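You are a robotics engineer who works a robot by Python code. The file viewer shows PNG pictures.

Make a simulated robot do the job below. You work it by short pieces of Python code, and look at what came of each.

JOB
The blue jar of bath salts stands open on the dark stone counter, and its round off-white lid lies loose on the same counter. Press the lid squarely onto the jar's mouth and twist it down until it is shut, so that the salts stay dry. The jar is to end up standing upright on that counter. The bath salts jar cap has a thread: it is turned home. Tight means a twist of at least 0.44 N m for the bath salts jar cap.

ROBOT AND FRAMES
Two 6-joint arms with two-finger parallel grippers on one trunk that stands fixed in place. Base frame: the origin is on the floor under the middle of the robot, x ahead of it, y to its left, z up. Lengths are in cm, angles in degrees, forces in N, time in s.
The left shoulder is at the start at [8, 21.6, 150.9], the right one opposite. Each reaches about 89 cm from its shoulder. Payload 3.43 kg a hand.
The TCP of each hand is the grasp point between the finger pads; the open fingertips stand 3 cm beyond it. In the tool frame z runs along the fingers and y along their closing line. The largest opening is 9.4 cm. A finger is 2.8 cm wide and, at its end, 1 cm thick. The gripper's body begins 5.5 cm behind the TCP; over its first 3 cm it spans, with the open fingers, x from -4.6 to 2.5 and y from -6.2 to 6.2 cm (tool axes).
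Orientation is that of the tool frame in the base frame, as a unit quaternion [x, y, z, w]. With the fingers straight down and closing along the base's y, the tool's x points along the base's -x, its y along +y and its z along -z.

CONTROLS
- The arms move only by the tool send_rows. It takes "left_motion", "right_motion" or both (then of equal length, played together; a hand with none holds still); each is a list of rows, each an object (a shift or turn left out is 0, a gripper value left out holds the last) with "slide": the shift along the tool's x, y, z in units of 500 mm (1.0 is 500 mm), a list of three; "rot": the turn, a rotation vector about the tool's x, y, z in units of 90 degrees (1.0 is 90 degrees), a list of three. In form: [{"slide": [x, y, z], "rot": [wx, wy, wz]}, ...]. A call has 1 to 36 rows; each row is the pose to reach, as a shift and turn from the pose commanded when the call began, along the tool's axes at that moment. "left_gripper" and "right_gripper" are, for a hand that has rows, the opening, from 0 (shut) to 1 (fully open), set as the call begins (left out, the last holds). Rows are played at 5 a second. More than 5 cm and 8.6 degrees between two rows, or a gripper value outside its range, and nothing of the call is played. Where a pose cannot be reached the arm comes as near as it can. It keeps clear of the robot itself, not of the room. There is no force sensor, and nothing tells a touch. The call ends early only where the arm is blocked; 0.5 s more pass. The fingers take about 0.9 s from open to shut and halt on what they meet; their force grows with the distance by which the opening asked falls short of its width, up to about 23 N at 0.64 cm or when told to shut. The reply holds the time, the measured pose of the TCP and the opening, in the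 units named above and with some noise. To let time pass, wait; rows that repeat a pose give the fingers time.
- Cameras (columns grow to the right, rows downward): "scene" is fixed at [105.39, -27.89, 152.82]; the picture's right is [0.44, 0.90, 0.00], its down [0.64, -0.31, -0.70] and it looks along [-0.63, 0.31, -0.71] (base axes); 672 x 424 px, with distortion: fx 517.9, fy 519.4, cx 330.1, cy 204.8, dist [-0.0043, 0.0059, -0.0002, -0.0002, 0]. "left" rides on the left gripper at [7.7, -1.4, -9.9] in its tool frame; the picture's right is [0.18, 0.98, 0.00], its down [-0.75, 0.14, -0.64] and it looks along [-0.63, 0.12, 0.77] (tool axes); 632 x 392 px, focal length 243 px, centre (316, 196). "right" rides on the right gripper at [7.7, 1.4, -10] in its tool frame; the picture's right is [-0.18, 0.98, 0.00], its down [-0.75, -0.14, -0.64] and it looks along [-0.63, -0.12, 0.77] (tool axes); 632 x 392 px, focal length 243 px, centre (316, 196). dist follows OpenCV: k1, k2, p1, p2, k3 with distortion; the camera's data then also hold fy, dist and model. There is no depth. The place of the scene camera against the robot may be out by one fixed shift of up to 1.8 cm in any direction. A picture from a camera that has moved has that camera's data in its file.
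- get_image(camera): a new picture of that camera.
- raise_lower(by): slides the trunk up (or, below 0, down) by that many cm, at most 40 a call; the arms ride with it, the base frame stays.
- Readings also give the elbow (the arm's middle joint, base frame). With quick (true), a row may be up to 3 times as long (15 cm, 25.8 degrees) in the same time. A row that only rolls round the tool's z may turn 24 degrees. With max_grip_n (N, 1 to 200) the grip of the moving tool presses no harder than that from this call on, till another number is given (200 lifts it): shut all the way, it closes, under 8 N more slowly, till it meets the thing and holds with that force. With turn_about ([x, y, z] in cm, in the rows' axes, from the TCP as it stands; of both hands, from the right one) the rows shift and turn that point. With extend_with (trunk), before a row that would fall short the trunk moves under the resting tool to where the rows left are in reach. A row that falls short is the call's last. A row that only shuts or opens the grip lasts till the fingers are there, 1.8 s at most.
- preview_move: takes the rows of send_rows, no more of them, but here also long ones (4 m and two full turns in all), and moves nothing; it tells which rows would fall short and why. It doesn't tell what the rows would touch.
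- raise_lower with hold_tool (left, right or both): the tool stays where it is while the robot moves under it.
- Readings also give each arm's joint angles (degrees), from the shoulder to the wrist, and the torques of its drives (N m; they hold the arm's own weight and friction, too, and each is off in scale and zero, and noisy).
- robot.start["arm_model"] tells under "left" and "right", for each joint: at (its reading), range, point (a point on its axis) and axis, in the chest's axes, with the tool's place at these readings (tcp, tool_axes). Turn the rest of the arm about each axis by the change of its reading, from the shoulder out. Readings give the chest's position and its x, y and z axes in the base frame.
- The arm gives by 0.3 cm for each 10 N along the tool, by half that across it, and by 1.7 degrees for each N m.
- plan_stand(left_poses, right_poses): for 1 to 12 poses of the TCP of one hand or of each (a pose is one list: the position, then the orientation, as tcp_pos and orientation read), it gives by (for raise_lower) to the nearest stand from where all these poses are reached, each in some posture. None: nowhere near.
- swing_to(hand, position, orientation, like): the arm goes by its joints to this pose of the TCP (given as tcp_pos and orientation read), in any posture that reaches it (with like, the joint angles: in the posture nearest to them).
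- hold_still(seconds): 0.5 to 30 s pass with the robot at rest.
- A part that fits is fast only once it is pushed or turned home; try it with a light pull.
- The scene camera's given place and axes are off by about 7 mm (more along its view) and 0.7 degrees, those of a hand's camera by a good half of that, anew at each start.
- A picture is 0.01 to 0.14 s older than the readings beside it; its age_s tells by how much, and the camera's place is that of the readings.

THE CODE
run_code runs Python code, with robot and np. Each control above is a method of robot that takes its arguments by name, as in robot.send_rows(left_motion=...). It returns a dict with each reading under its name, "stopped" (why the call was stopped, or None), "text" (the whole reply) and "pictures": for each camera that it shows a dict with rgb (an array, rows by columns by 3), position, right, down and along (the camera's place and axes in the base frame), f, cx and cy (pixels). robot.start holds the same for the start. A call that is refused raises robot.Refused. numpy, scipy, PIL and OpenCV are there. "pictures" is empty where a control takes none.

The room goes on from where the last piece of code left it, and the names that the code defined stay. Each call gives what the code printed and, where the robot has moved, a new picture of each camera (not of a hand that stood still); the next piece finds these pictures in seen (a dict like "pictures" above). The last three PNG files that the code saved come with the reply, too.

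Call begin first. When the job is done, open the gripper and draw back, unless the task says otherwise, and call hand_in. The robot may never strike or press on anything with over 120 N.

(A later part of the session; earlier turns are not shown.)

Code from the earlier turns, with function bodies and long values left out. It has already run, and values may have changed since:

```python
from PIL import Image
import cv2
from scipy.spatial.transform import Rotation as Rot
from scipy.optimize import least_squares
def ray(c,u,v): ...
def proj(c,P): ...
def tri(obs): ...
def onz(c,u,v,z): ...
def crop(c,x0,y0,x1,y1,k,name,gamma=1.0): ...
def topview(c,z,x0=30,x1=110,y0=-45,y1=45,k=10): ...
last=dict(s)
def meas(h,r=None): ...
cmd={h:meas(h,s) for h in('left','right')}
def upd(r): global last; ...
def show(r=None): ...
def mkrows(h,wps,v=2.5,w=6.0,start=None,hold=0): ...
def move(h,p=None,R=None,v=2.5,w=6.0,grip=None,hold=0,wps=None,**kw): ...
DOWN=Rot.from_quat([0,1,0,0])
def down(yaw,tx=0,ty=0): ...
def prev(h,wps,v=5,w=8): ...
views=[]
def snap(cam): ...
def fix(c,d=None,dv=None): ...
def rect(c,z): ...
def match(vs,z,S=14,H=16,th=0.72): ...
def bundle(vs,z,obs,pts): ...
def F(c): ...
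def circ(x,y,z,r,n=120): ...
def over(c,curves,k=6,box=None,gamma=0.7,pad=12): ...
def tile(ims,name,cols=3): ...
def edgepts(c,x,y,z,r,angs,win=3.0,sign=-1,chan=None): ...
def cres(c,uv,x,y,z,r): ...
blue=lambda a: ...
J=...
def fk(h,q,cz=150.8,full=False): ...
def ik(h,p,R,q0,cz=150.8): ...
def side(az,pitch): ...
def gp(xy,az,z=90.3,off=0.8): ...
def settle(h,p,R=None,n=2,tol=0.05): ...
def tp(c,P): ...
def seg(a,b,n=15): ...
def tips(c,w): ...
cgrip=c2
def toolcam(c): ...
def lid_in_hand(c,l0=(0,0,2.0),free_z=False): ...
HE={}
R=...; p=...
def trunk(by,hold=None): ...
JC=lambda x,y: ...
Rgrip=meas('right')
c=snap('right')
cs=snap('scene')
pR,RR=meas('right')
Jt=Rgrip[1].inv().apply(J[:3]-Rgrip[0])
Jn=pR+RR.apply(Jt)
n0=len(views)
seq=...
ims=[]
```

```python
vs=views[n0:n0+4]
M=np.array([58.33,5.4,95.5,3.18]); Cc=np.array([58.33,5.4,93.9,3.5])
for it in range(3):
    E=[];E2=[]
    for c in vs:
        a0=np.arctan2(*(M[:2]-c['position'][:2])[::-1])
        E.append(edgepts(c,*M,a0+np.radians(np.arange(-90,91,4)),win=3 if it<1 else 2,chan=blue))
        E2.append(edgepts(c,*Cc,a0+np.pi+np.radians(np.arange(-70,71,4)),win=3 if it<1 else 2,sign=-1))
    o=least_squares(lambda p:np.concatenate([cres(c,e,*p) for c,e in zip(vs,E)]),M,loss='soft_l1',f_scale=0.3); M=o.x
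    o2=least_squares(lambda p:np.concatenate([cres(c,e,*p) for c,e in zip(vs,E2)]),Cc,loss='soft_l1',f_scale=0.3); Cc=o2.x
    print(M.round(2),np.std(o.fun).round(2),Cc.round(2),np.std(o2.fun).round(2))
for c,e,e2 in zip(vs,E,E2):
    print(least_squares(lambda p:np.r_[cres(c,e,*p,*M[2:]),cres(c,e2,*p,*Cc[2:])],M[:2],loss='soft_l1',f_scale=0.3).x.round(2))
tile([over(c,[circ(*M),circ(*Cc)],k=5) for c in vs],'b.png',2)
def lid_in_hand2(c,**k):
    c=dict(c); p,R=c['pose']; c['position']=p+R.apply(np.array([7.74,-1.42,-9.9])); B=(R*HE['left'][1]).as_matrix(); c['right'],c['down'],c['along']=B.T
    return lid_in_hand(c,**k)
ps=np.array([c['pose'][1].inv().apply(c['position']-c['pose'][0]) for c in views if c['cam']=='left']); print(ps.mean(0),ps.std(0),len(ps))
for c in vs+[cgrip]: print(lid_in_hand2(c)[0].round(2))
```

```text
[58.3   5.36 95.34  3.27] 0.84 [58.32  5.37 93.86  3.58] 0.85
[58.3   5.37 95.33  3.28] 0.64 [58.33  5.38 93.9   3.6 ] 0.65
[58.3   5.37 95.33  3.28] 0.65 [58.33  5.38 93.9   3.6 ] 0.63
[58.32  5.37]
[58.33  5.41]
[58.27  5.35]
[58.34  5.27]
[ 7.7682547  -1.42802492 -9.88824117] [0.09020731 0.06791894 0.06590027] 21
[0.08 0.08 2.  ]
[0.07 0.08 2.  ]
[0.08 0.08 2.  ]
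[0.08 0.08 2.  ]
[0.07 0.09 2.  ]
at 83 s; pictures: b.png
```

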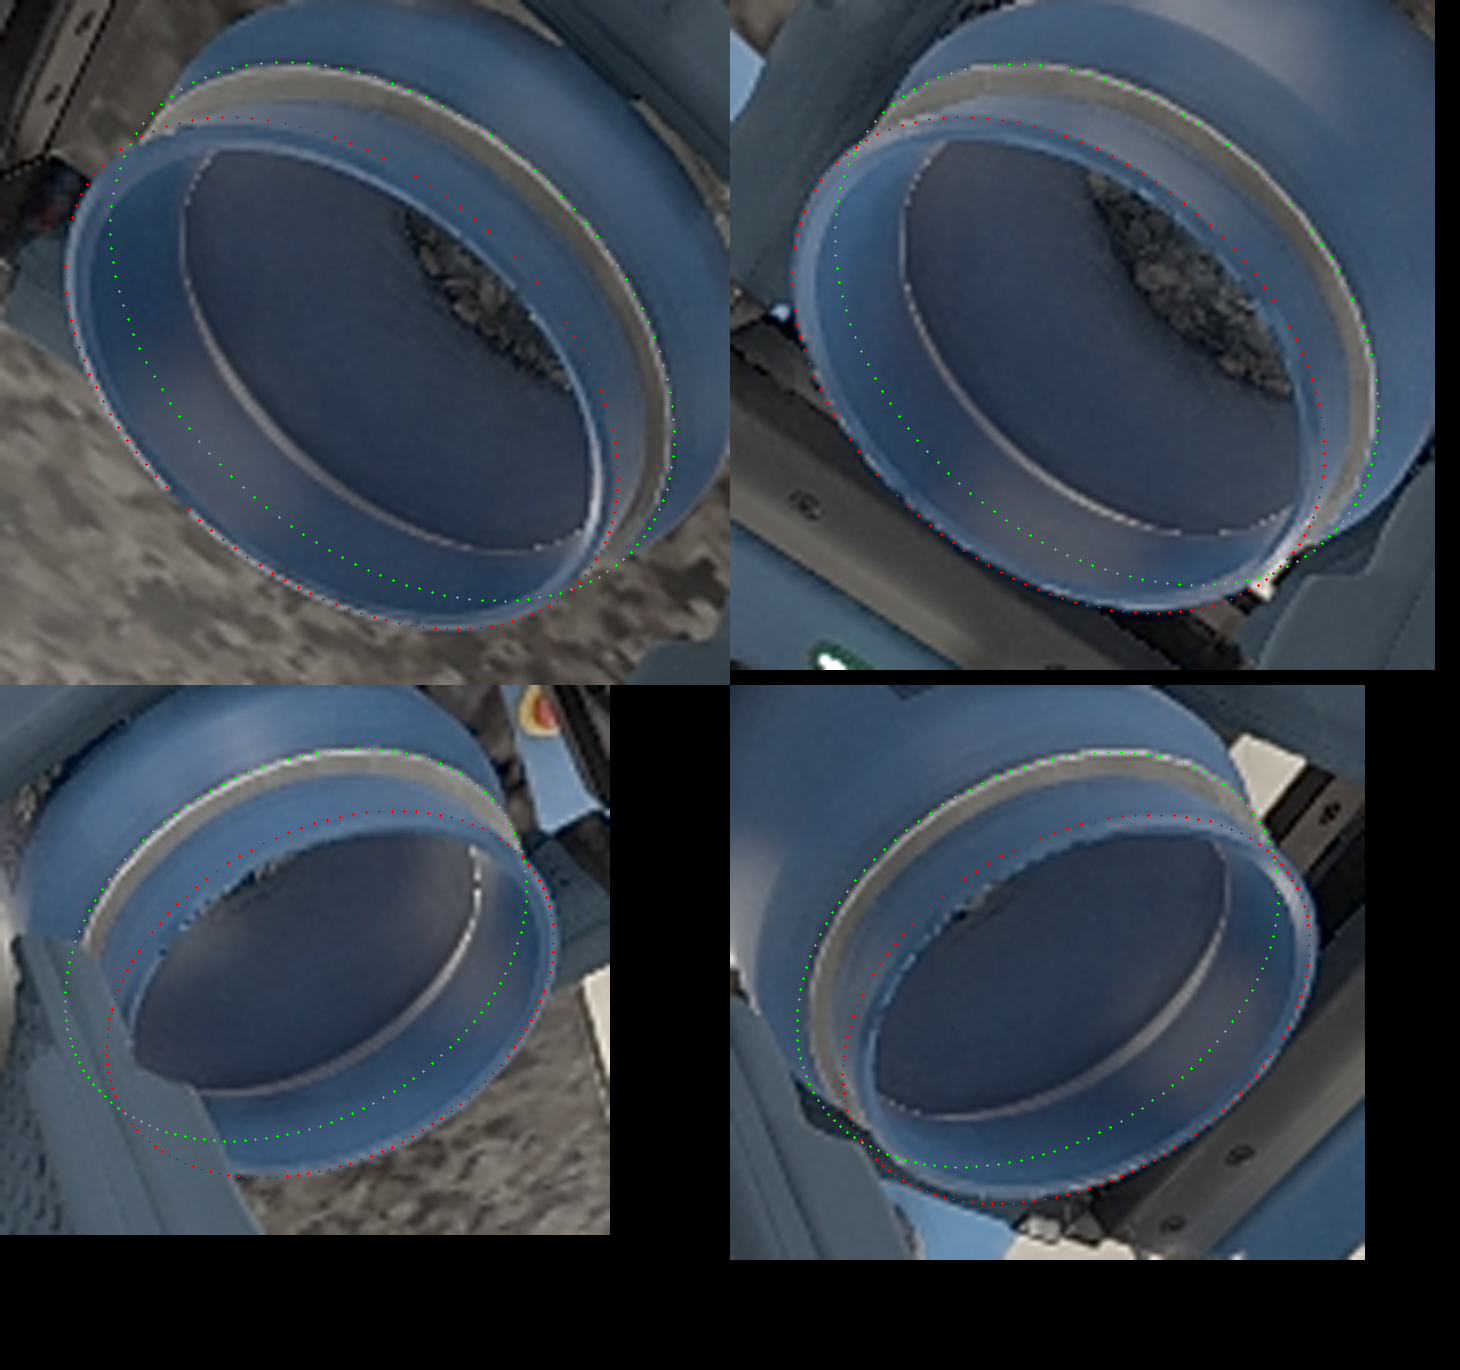

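```python
JM=np.array([58.31,5.36,95.55]); LT=np.array([0.05,0.03,0])
def over_jar(yaw,z): 
    R=down(yaw); p=JM-R.apply(LT); p[2]=z; return p,R
def avgpose(h,n=4):
    P=[];Rs=[]
    for i in range(n):
        r=upd(robot.hold_still(seconds=0.5)); p,R=meas(h); P.append(p); Rs.append(R)
    return np.mean(P,0),Rot.concatenate(Rs).mean(),np.std(P,0)
print(prev('left',[over_jar(150,101),over_jar(150,97.7)]+[over_jar(y,97.7) for y in(70,-10,-90,-170)]))
p,R=over_jar(150,101); move('left',p,R,v=1.5,hold=1)
p,R=over_jar(150,99.9); move('left',p,R,v=0.5,hold=2)
pm,Rm,sd=avgpose('left'); print(pm,sd,p,np.degrees((Rm*R.inv()).as_rotvec()).round(2)); show()
def lidc(p,R): return [R.apply(circ(LT[0],LT[1],z,3.52))+p for z in(2.0,3.4)]
c=snap('right'); cs=snap('scene'); cl=snap('left')
tile([over(c,lidc(pm,Rm)+[circ(*JM,3.2)],k=4,box=(190,0,420,200)),over(cs,lidc(pm,Rm)+[circ(*JM,3.2)],k=6,box=(290,120,430,260))],'a.png',2)
```

```text
Traceback (most recent call last):
  File "code24", line 10, in <module>
    print(prev('left',[over_jar(150,101),over_jar(150,97.7)]+[over_jar(y,97.7) for y in(70,-10,-90,-170)]))
          ~~~~^^^^^^^^^^^^^^^^^^^^^^^^^^^^^^^^^^^^^^^^^^^^^^^^^^^^^^^^^^^^^^^^^^^^^^^^^^^^^^^^^^^^^^^^^^^^
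  File "code4", line 43, in prev
    r=robot.preview_move(**{h+'_motion':mkrows(h,wps,v,w)}); return r['text']
Refused: the rows must be a list of 1 to 36 entries
at 83 s; pictures: none, as the robot has not moved
```

```python
print(prev('left',[over_jar(150,101),over_jar(150,97.7)]+[over_jar(y,97.7) for y in(70,-10,-90,-170)],w=20))
p,R=over_jar(150,101); move('left',p,R,v=1.5,hold=1)
p,R=over_jar(150,99.9); move('left',p,R,v=0.5,hold=2)
pm,Rm,sd=avgpose('left'); print(pm,sd,p,np.degrees((Rm*R.inv()).as_rotvec()).round(2)); show()
def lidc(p,R): return [R.apply(circ(LT[0],LT[1],z,3.52))+p for z in(2.0,3.4)]
c=snap('right'); cs=snap('scene'); cl=snap('left')
tile([over(c,lidc(pm,Rm)+[circ(*JM,3.2)],k=4,box=(190,0,420,200)),over(cs,lidc(pm,Rm)+[circ(*JM,3.2)],k=6,box=(290,120,430,260))],'a.png',2)
```

```text
left hand would fall short: row 13, 14, 15, 16, 17, 18, 19, 20 (row 13: joint 6 at its end (1 is at the shoulder); short by 0.1 cm and 175.0 degrees; another posture of the arm reaches the last pose; with extend_with the robot looks for a place from which the rows are in reach)
[ 58.27     5.62   100.0275] [0.         0.         0.00433013] [58.28169873  5.41098076 99.9       ] [-0.11  0.03 -0.02]
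t 88.3 stopped None chest [0.02, -0.01, 142.69]
left [ 58.27   5.62 100.03] z-axis [-0.001 -0.002 -1.   ] x-axis [ 0.866 -0.5    0.001] w 6.88 q [-17.6, 30.6, 0.0, 79.0, 0.1, -109.6, 167.6] tau [0.33, 17.13, -0.37, 7.18, -0.02, 0.18, -0.1]
right [58.12  4.92 90.33] z-axis [ 0.615  0.786 -0.065] x-axis [0.039 0.052 0.998] w 8.21 q [-15.6, 12.4, 0.0, 53.6, 114.4, -40.3, 56.4] tau [-0.67, 11.87, 0.12, 5.08, 0.49, -0.45, 0.11]
at 88 s; pictures: scene, left, a.png
```

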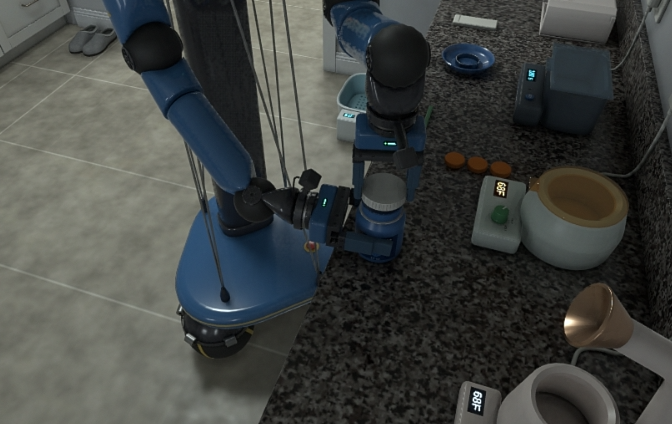

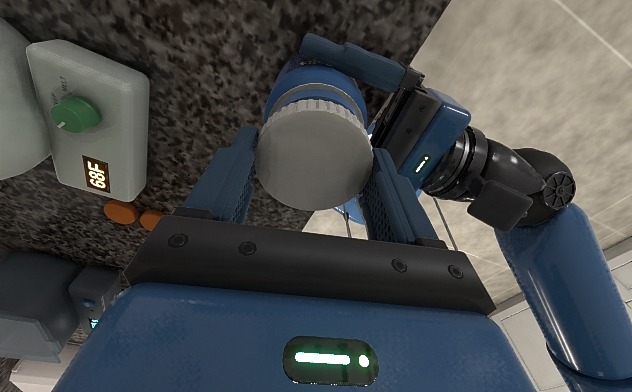

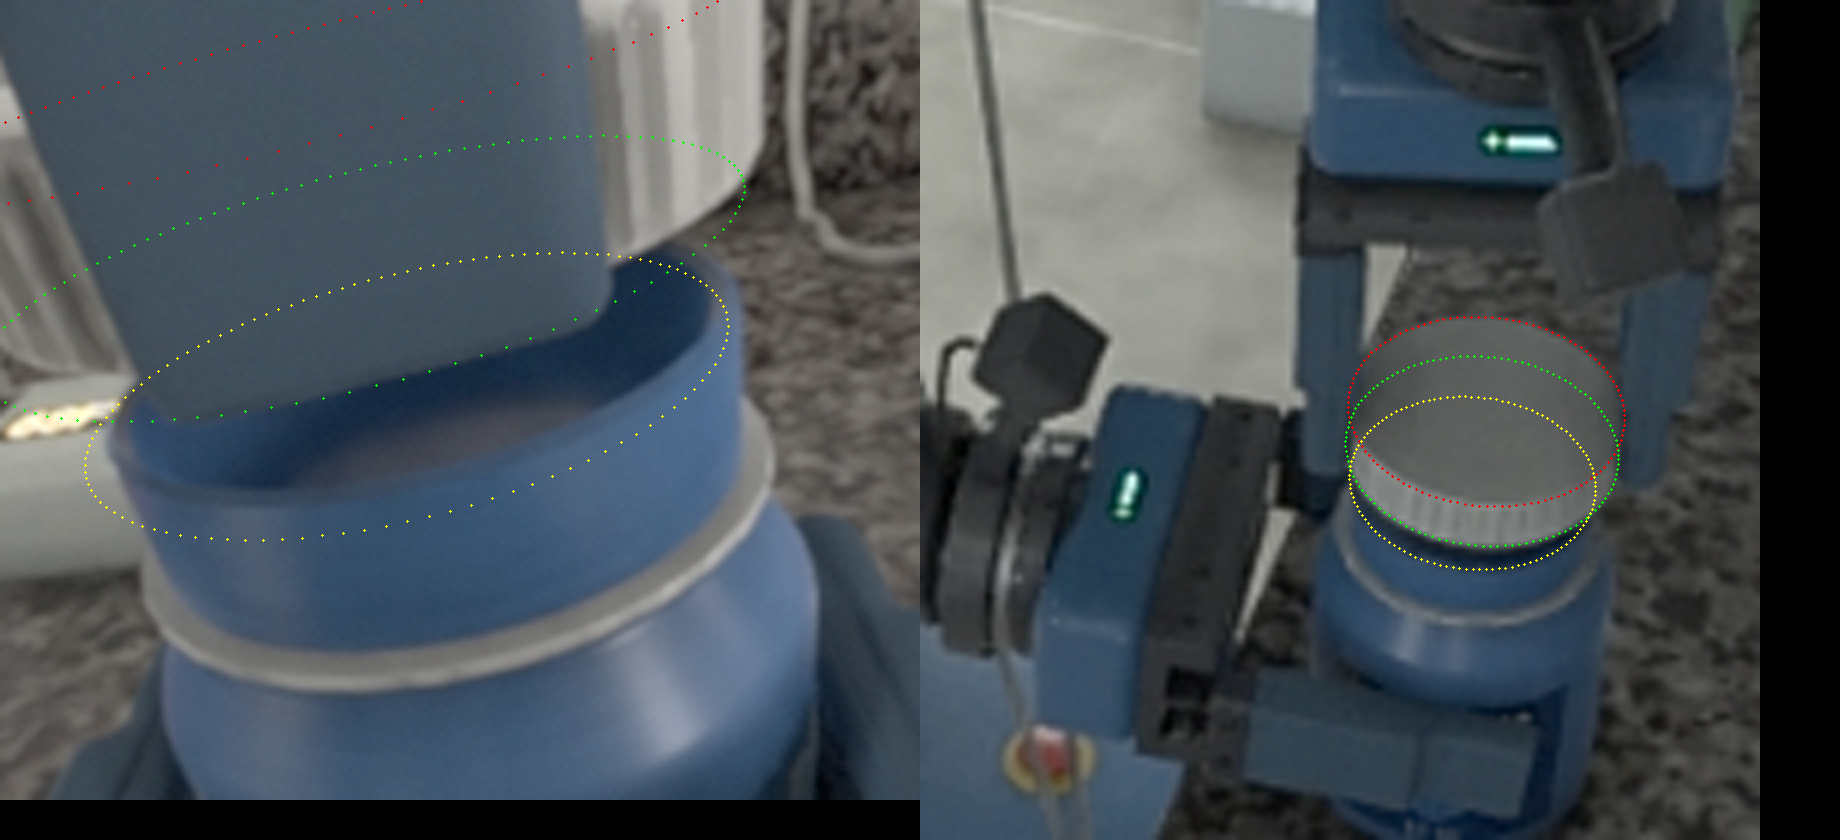

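```python
def vplane(c,ctr,half=5.5,z0=90,z1=101,k=70,gamma=0.7):
    cf=F(c); d=ctr[:2]-cf['position'][:2]; d/=np.linalg.norm(d); e=np.array([d[1],-d[0]])
    S,Z=np.meshgrid(np.arange(-half,half,1/k),np.arange(z1,z0,-1/k))
    P=np.stack([ctr[0]+S.ravel()*e[0],ctr[1]+S.ravel()*e[1],Z.ravel()],1)
    uv=proj(cf,P).astype(np.float32).reshape(S.shape+(2,))
    a=cv2.remap(c['rgb'],uv[...,0],uv[...,1],cv2.INTER_CUBIC); a=(255*(a/255.)**gamma).astype(np.uint8)
    for x in np.arange(-5,5.1,0.5):
        u=int(round((x+half)*k)); 
        for v in range(0,a.shape[0],14): cv2.circle(a,(u,v),1,(255,255,0) if x==int(x) else (255,0,0),-1)
        if x==int(x): cv2.putText(a,str(int(x)),(u+2,14),0,0.5,(255,255,0))
    for z in range(int(z0)+1,int(z1)): cv2.putText(a,'-'+str(z),(0,int((z1-z)*k)+4),0,0.5,(0,255,0))
    return a,e
a,e1=vplane(c,JM); b,e2=vplane(cs,JM,z0=88,z1=102); print(e1,e2)
tile([a,b],'a.png',2)
def collar_fit(cl,Cc=Cc):
    a0=np.arctan2(*(JM[:2]-cl['position'][:2])[::-1]); x=JM[:2].copy()
    for it in range(3):
        e=edgepts(cl,*x,*Cc[2:],a0+np.pi+np.radians(np.arange(-60,61,3)),win=4 if it<1 else 2,sign=-1)
        o=least_squares(lambda p:cres(cl,e,*p,*Cc[2:]),x,loss='soft_l1',f_scale=0.3); x=o.x
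    return x,np.std(o.fun)
def campose(cl):
    B=Rot.from_matrix(np.stack([cl['right'],cl['down'],cl['along']],1)); R=B*HE['left'][1].inv(); return cl['position']-R.apply([7.74,-1.42,-9.9]),R
x,sd=collar_fit(cl); pc,Rc=campose(cl); print('collar',x,sd,'tcp by cam',pc,'lid',pc+Rc.apply([.08,.08,0]))
Image.fromarray(over(cl,[circ(*x,*Cc[2:])]+lidc(pc,Rc),k=6)).save('b.png')
```

```text
[ 0.87531907 -0.48354579] [0.5638995  0.82584342]
collar [58.30340182  5.40850534] 0.3649362089050108 tcp by cam [58.20777088  5.66753476 99.88134256] lid [58.23699475  5.55823716 99.88130385]
at 88 s; pictures: a.png, b.png
```

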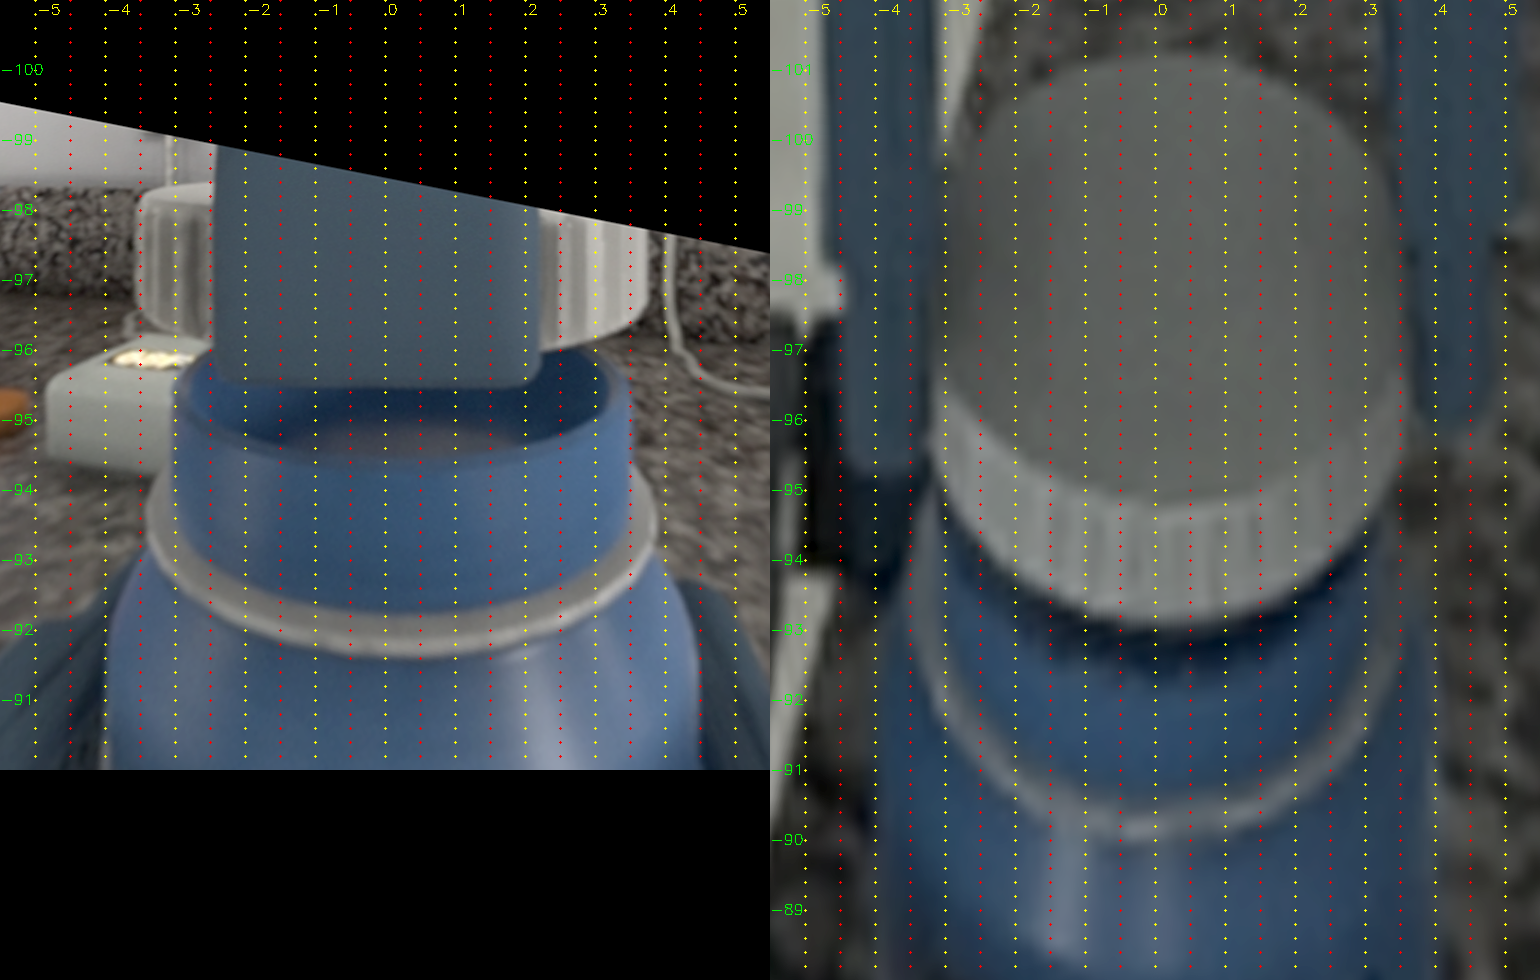

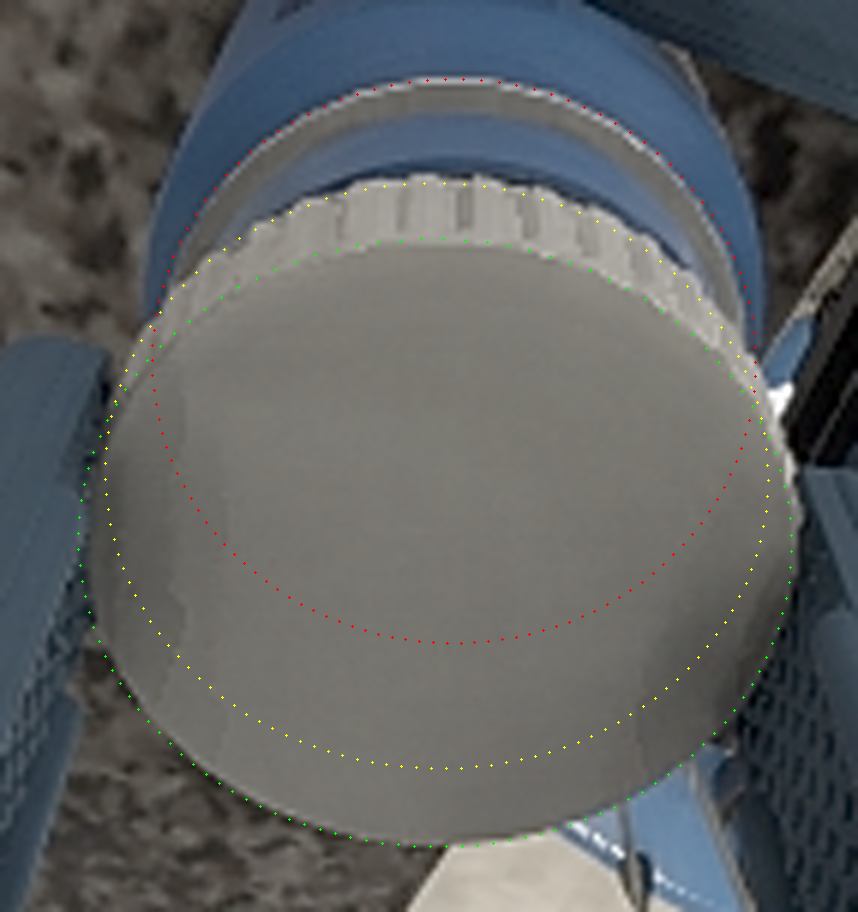

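```python
def check(name='a.png'):
    c=snap('right'); cs=snap('scene'); cl=snap('left')
    x,sd=collar_fit(cl); pc,Rc=campose(cl); lid=pc+Rc.apply([.08,.08,0]); print('collar',x.round(2),round(sd,2),'tcp by cam',pc.round(2),'collar-lid',(x-lid[:2]).round(2))
    a,e1=vplane(c,JM); b,e2=vplane(cs,JM,z0=89,z1=100); tile([a,b],name,2); return c,cs,cl
def st(): print('cmd',cmd['left'][0].round(2),'L',last['left_tcp_pos'],last['left_gripper_width'],'q7',last['left_joint angles'][6],'tauL',last['left_joint torques'],'R',last['right_tcp_pos'],last['right_gripper_width'],'tauR',last['right_joint torques'],last['stopped'])
move('left',cmd['left'][0]+[0.03,-0.21,-0.6],v=0.3,hold=2); st(); check();
```

```text
cmd [58.31  5.2  99.3 ] L [58.58, 5.16, 99.33] 6.88 q7 167.9 tauL [0.79, 15.94, 0.04, 7.12, -0.02, 0.23, -0.08] R [58.12, 4.92, 90.33] 8.21 tauR [-1.08, 11.54, 0.84, 5.66, 0.6, -0.48, 0.05] None
collar [58.17  5.35] 0.26 tcp by cam [58.2   5.33 99.49] collar-lid [-0.06  0.14]
at 89 s; pictures: scene, left, a.png
```

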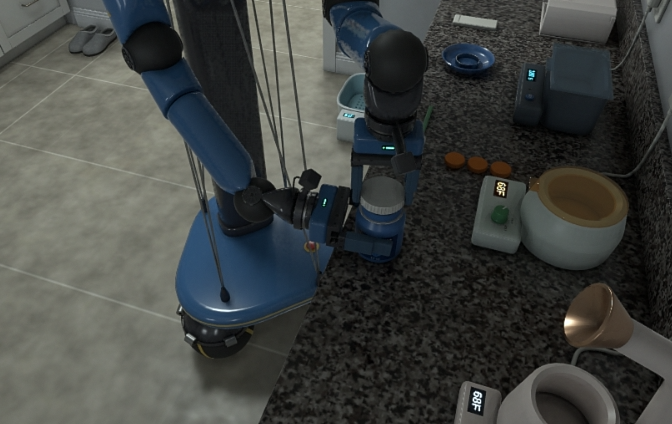

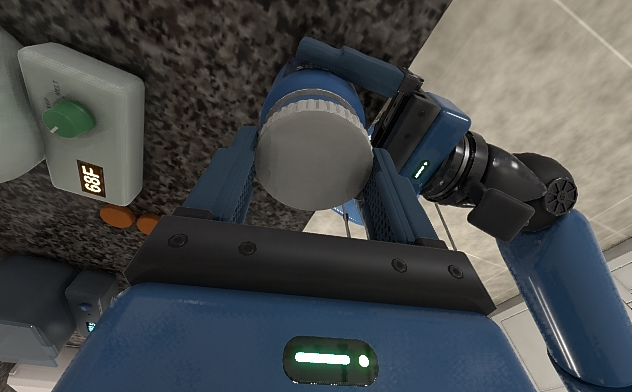

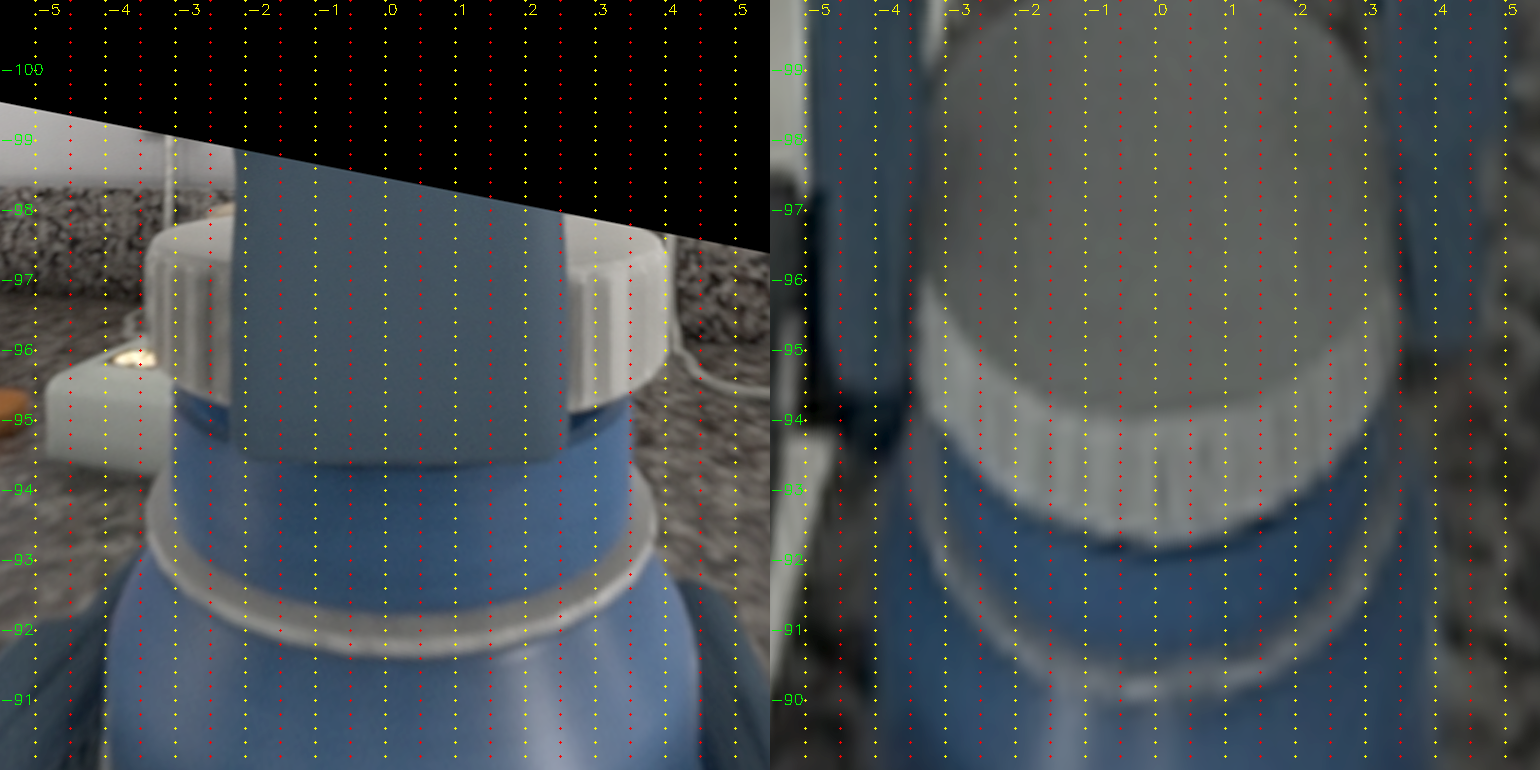

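```python
move('left',cmd['left'][0]+[-0.07,0.06,0],hold=1); st()
base=np.array(last['left_joint torques'])
for i in range(6):
    move('left',cmd['left'][0]-[0,0,0.2],hold=1); st()
    if last['left_joint torques'][1]<11.5: break
check();
```

```text
cmd [58.24  5.26 99.3 ] L [58.15, 5.47, 99.42] 6.88 q7 167.8 tauL [0.91, 16.62, -0.34, 7.16, -0.08, 0.13, -0.17] R [58.12, 4.92, 90.32] 8.21 tauR [-0.35, 11.82, 0.06, 5.34, 0.4, -0.37, 0.18] None
cmd [58.24  5.26 99.1 ] L [58.34, 5.42, 99.12] 6.88 q7 167.7 tauL [0.77, 16.17, 0.62, 6.97, -0.01, 0.14, -0.19] R [58.12, 4.92, 90.33] 8.21 tauR [-0.14, 11.07, 0.67, 5.37, 0.67, -0.51, 0.09] None
cmd [58.24  5.26 98.9 ] L [58.21, 5.42, 99.01] 6.88 q7 167.8 tauL [1.12, 16.02, 0.11, 6.46, 0.08, 0.3, -0.13] R [58.12, 4.92, 90.33] 8.21 tauR [-0.31, 11.39, -0.27, 4.82, 0.65, -0.57, -0.02] None
cmd [58.24  5.26 98.7 ] L [58.27, 5.36, 98.74] 6.88 q7 167.8 tauL [0.55, 15.89, 0.14, 6.86, -0.09, 0.21, -0.04] R [58.12, 4.92, 90.33] 8.21 tauR [-0.53, 11.32, 0.31, 5.41, 0.61, -0.51, -0.03] None
cmd [58.24  5.26 98.5 ] L [58.17, 5.42, 98.69] 6.88 q7 167.9 tauL [0.17, 16.04, -0.09, 6.74, 0.14, 0.21, -0.1] R [58.11, 4.91, 90.33] 8.21 tauR [-0.51, 11.97, 0.44, 5.07, 0.51, -0.52, 0.13] None
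cmd [58.24  5.26 98.3 ] L [58.21, 5.26, 98.43] 6.88 q7 167.9 tauL [-0.07, 15.69, -0.03, 7.37, 0.19, 0.24, -0.16] R [58.12, 4.92, 90.33] 8.21 tauR [-0.66, 11.79, 0.06, 5.91, 0.51, -0.37, 0.1] None
cmd [58.24  5.26 98.1 ] L [58.17, 5.39, 98.22] 6.88 q7 167.9 tauL [0.91, 16.2, 0.03, 6.08, 0.04, 0.18, -0.16] R [58.12, 4.92, 90.33] 8.21 tauR [-1.38, 11.17, 0.23, 5.86, 0.37, -0.11, 0.15] None
collar [58.27  5.35] 0.34 tcp by cam [58.18  5.4  98.27] collar-lid [0.06 0.06]
at 93 s; pictures: scene, left, a.png
```

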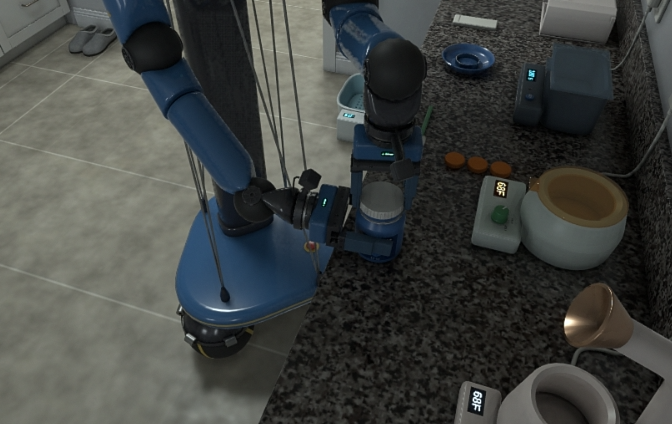

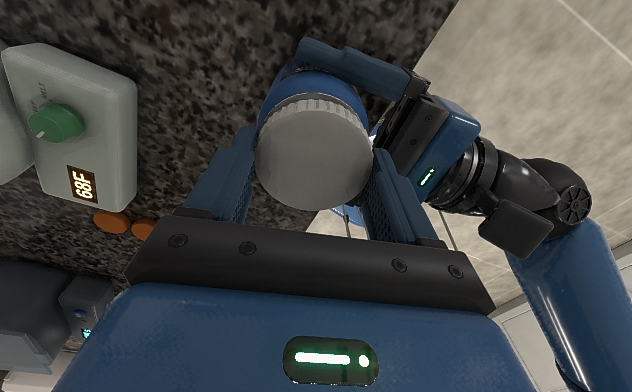

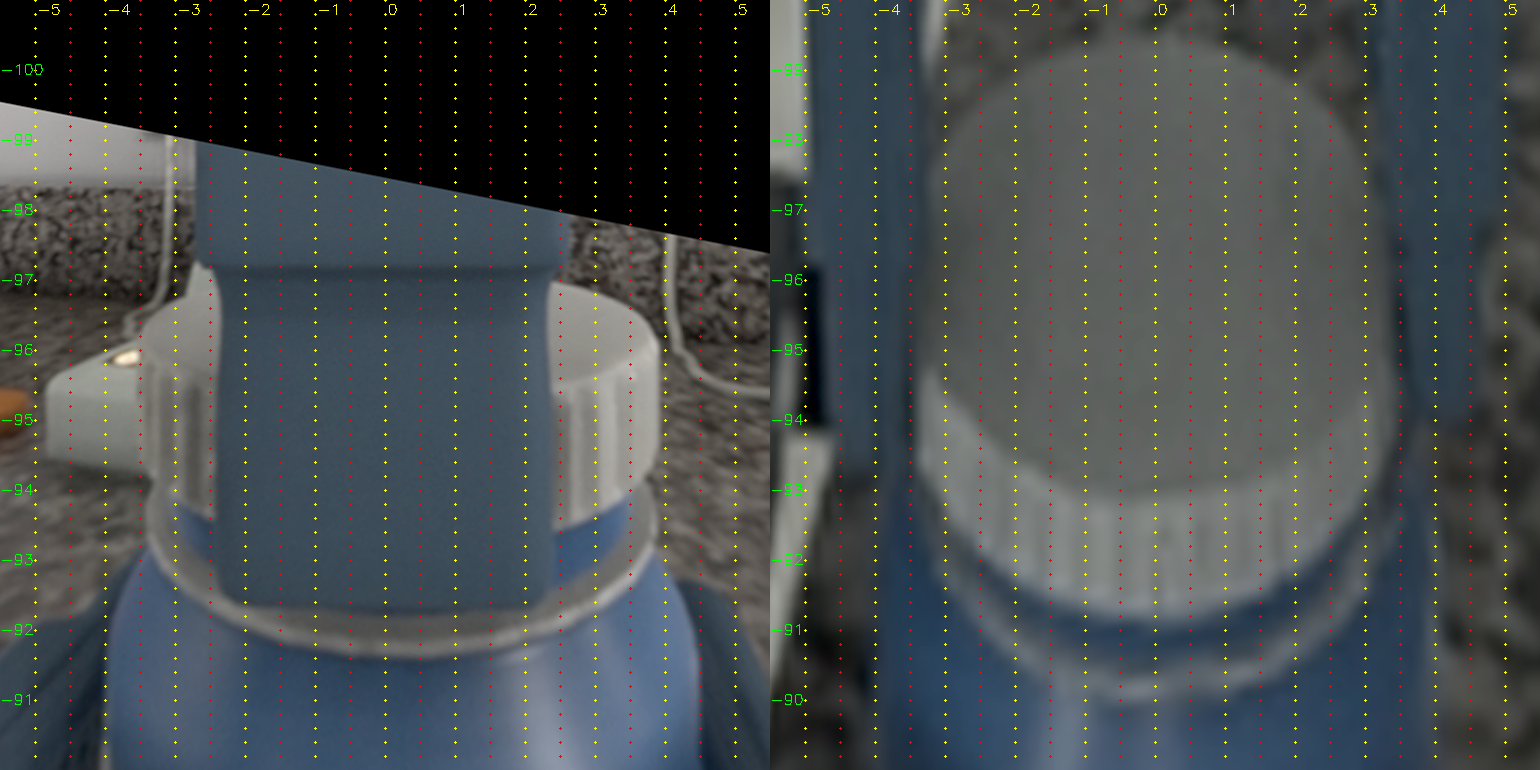

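```python
for i in range(7):
    move('left',cmd['left'][0]-[0,0,0.1],hold=1); st()
    if last['left_joint torques'][1]<12.5: break
c0=check();
```

```text
cmd [58.24  5.26 98.  ] L [58.14, 5.41, 98.12] 6.88 q7 167.8 tauL [-0.03, 14.94, 0.48, 6.78, 0.12, 0.1, -0.05] R [58.11, 4.92, 90.33] 8.24 tauR [-1.2, 10.84, 0.76, 5.71, 0.32, -0.19, 0.09] None
cmd [58.24  5.26 97.9 ] L [58.24, 5.23, 98.04] 6.89 q7 167.9 tauL [-1.17, 15.98, -0.08, 7.08, 0.62, -0.07, -0.13] R [58.03, 4.98, 90.47] 8.25 tauR [-0.66, 11.84, 0.49, 5.07, 0.56, -0.25, 0.0] None
cmd [58.24  5.26 97.8 ] L [58.24, 5.22, 98.04] 6.88 q7 167.9 tauL [-0.83, 14.74, 0.53, 5.56, 0.71, 0.05, -0.05] R [58.02, 4.98, 90.47] 8.25 tauR [-1.13, 11.85, 0.12, 4.93, 0.23, -0.45, 0.16] None
cmd [58.24  5.26 97.7 ] L [58.23, 5.25, 98.04] 6.88 q7 167.8 tauL [0.65, 12.95, 0.37, 4.74, 0.22, -0.31, -0.11] R [58.02, 4.99, 90.47] 8.25 tauR [-1.09, 11.82, 0.26, 5.95, 0.48, -0.22, 0.14] None
cmd [58.24  5.26 97.6 ] L [58.22, 5.23, 98.04] 6.88 q7 167.8 tauL [-0.37, 12.07, 0.18, 5.09, 0.52, -0.2, -0.13] R [58.01, 4.98, 90.47] 8.25 tauR [-1.0, 12.54, -0.45, 5.26, 0.55, -0.37, 0.02] None
collar [58.13  5.32] 0.33 tcp by cam [58.1   5.42 98.  ] collar-lid [0.01 0.01]
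at 96 s; pictures: scene, a.png
```

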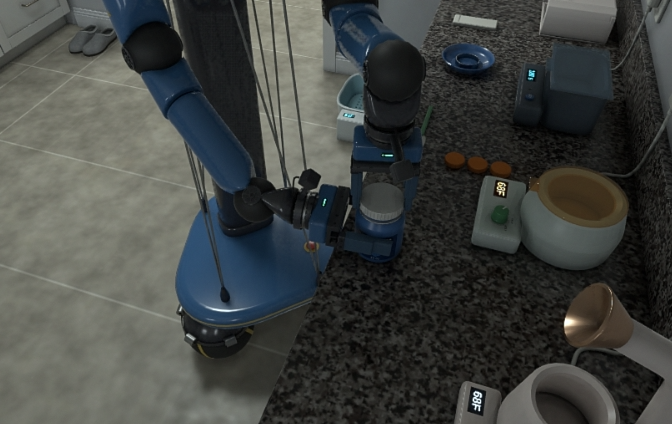

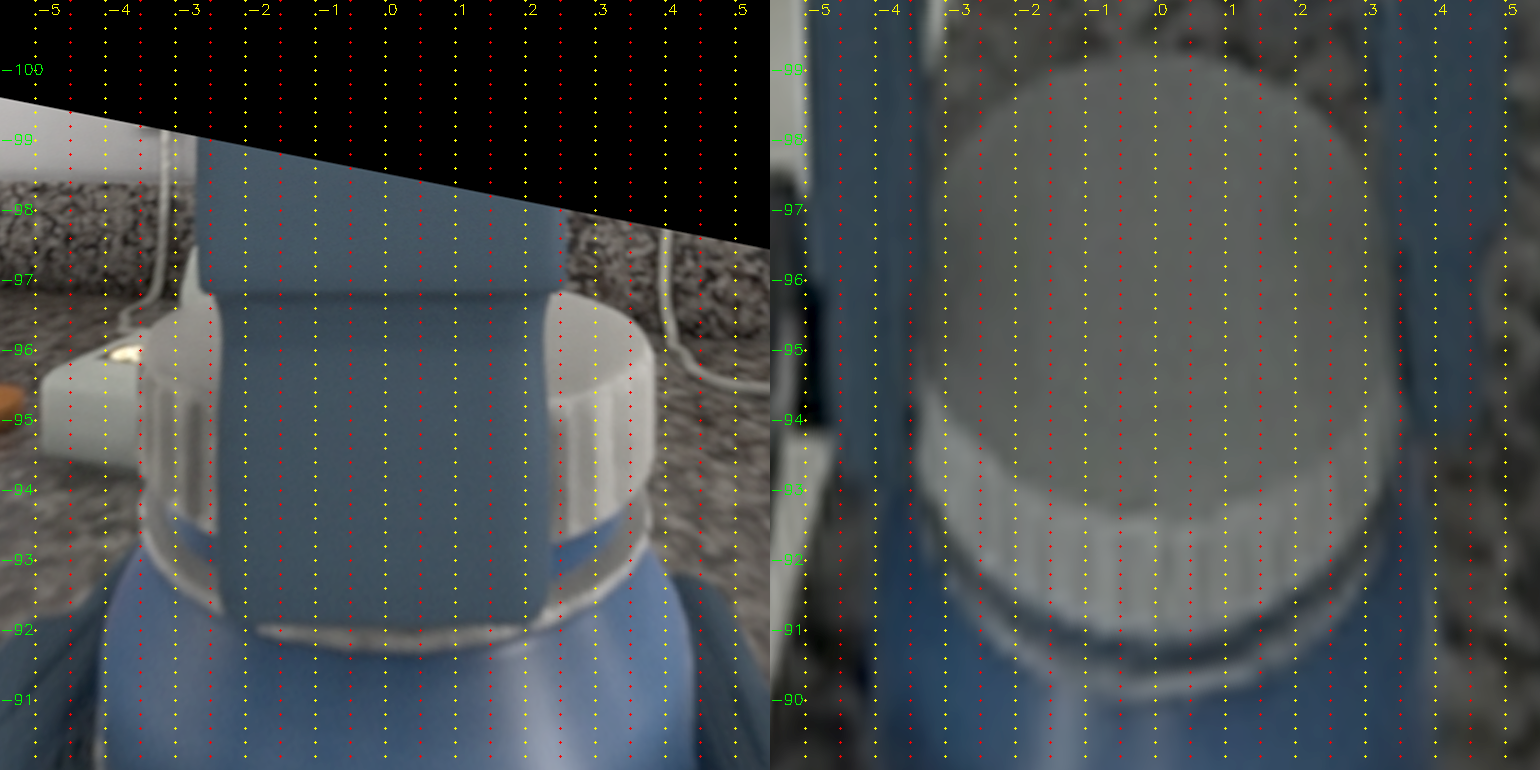

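```python
yaw=150.0
CT=cmd['left'][0]+down(yaw).apply(LT)
def yaw_of(R): return np.degrees((R*DOWN.inv()).as_rotvec()[2])
def turn(d,dz=0.0,w=5,hold=1):
    global yaw,CT
    n=int(np.ceil(abs(d)/w)); wps=[]
    for i in range(1,n+1):
        R=down(yaw+d*i/n); wps.append((CT+[0,0,dz*i/n]-R.apply(LT),R))
    yaw+=d; CT=CT+[0,0,dz]
    move('left',wps=wps,w=w+.1,hold=hold)
    lag=np.degrees((meas('left')[1]*cmd['left'][1].inv()).as_rotvec())
    print('yaw',yaw,'lag',lag.round(1),'cz',CT[2].round(2),'L',last['left_tcp_pos'],last['left_gripper_width'],'tL',last['left_joint torques'],'| R',last['right_tcp_pos'],last['right_gripper_width'],'tR',last['right_joint torques'][4:])
    return lag[2],last['left_joint torques'][6]
log=[]
for i in range(4):
    lag,t7=turn(-30,-0.02); log.append((yaw,snap('right'),snap('left'),snap('scene')))
    if abs(lag)>1.5 or t7<-0.6: break
tile([vplane(l[1],JM,z0=90,z1=98,k=60)[0] for l in log],'a.png',2)
```

```text
yaw 120.0 lag [ 0.2 -0.1  0.1] cz 97.58 L [58.27, 5.25, 98.0] 6.88 tL [-0.16, 13.27, -0.44, 5.51, 0.27, 0.21, -0.26] | R [58.01, 4.97, 90.46] 8.25 tR [0.24, -0.43, 0.18]
yaw 90.0 lag [ 0.1 -0.4  0.1] cz 97.56 L [58.28, 5.44, 97.8] 6.88 tL [0.78, 13.9, 0.17, 5.72, 0.19, -0.3, -0.16] | R [57.99, 4.97, 90.47] 8.25 tR [0.4, -0.31, 0.1]
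yaw 60.0 lag [-0.2 -0.1  0.2] cz 97.54 L [58.35, 5.29, 97.84] 6.88 tL [-0.6, 13.98, 0.38, 6.0, 0.13, 0.08, -0.17] | R [58.0, 4.97, 90.46] 8.25 tR [0.4, -0.72, 0.05]
yaw 30.0 lag [ 0.2 -0.3 -0.1] cz 97.52 L [58.38, 5.34, 97.9] 6.88 tL [-0.85, 13.5, -0.05, 5.9, 0.3, -0.66, -0.28] | R [57.98, 4.96, 90.47] 8.25 tR [0.32, -0.05, 0.14]
at 102 s; pictures: scene, left, a.png
```

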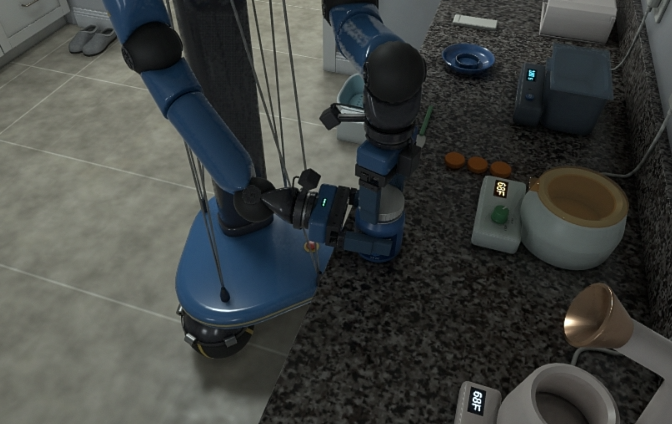

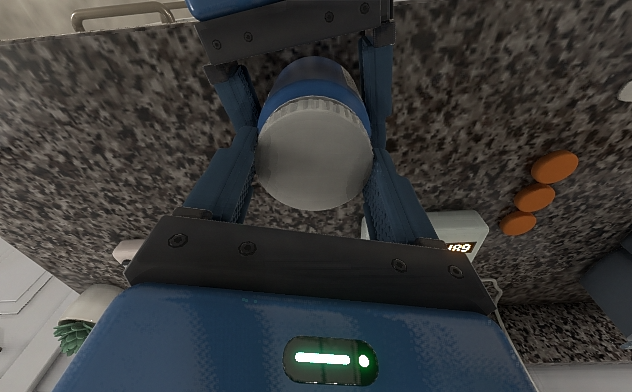

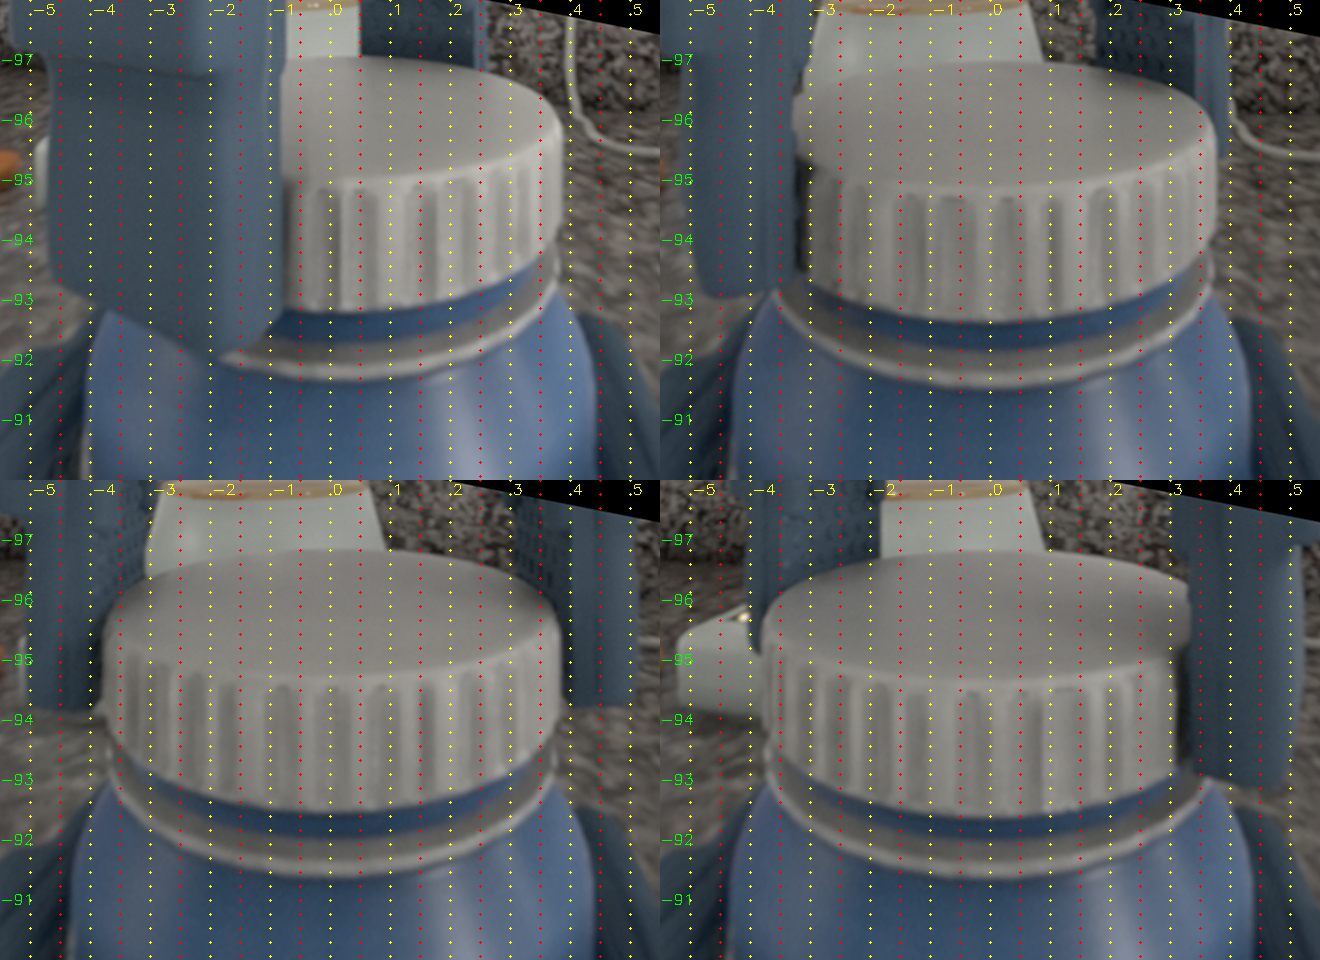

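```python
for i in range(8):
    d=-30 if yaw>-85 else -20
    lag,t7=turn(d,d/30*0.025); log.append((yaw,snap('right'),snap('left'),snap('scene')))
    if abs(lag)>0.8 or t7<-0.55: break
tile([vplane(l[1],JM,z0=90,z1=98,k=50)[0] for l in log[4:]],'a.png',3)
```

```text
yaw 0.0 lag [ 0.  -0.3  0.1] cz 97.5 L [58.37, 5.32, 97.87] 6.88 tL [-0.49, 13.29, -0.15, 5.51, 0.09, -0.32, -0.34] | R [58.01, 4.98, 90.32] 8.24 tR [0.49, -0.25, 0.07]
yaw -30.0 lag [-0.  -0.1  0.2] cz 97.47 L [58.46, 5.25, 97.81] 6.88 tL [0.14, 13.76, -0.14, 4.78, 0.14, -0.42, -0.24] | R [58.01, 4.98, 90.32] 8.24 tR [0.53, -0.31, 0.05]
yaw -60.0 lag [-0.2 -0.  -0. ] cz 97.45 L [58.41, 5.23, 97.78] 6.88 tL [0.3, 13.08, 0.64, 5.86, 0.09, -0.52, -0.27] | R [58.0, 4.99, 90.32] 8.24 tR [0.58, -0.16, 0.1]
yaw -90.0 lag [ 0.  -0.2  0.3] cz 97.42 L [58.35, 5.25, 97.63] 6.88 tL [0.27, 15.1, 0.1, 5.25, 0.19, 0.12, -0.21] | R [58.01, 4.99, 90.32] 8.24 tR [0.39, -0.53, 0.02]
yaw -110.0 lag [-0.1 -0.1  1.2] cz 97.4 L [58.31, 5.26, 97.61] 6.88 tL [0.4, 13.69, -0.25, 6.08, -0.34, -0.37, -0.74] | R [57.99, 4.96, 90.31] 8.21 tR [0.38, -0.21, -0.01]
at 110 s; pictures: scene, left, a.png
```

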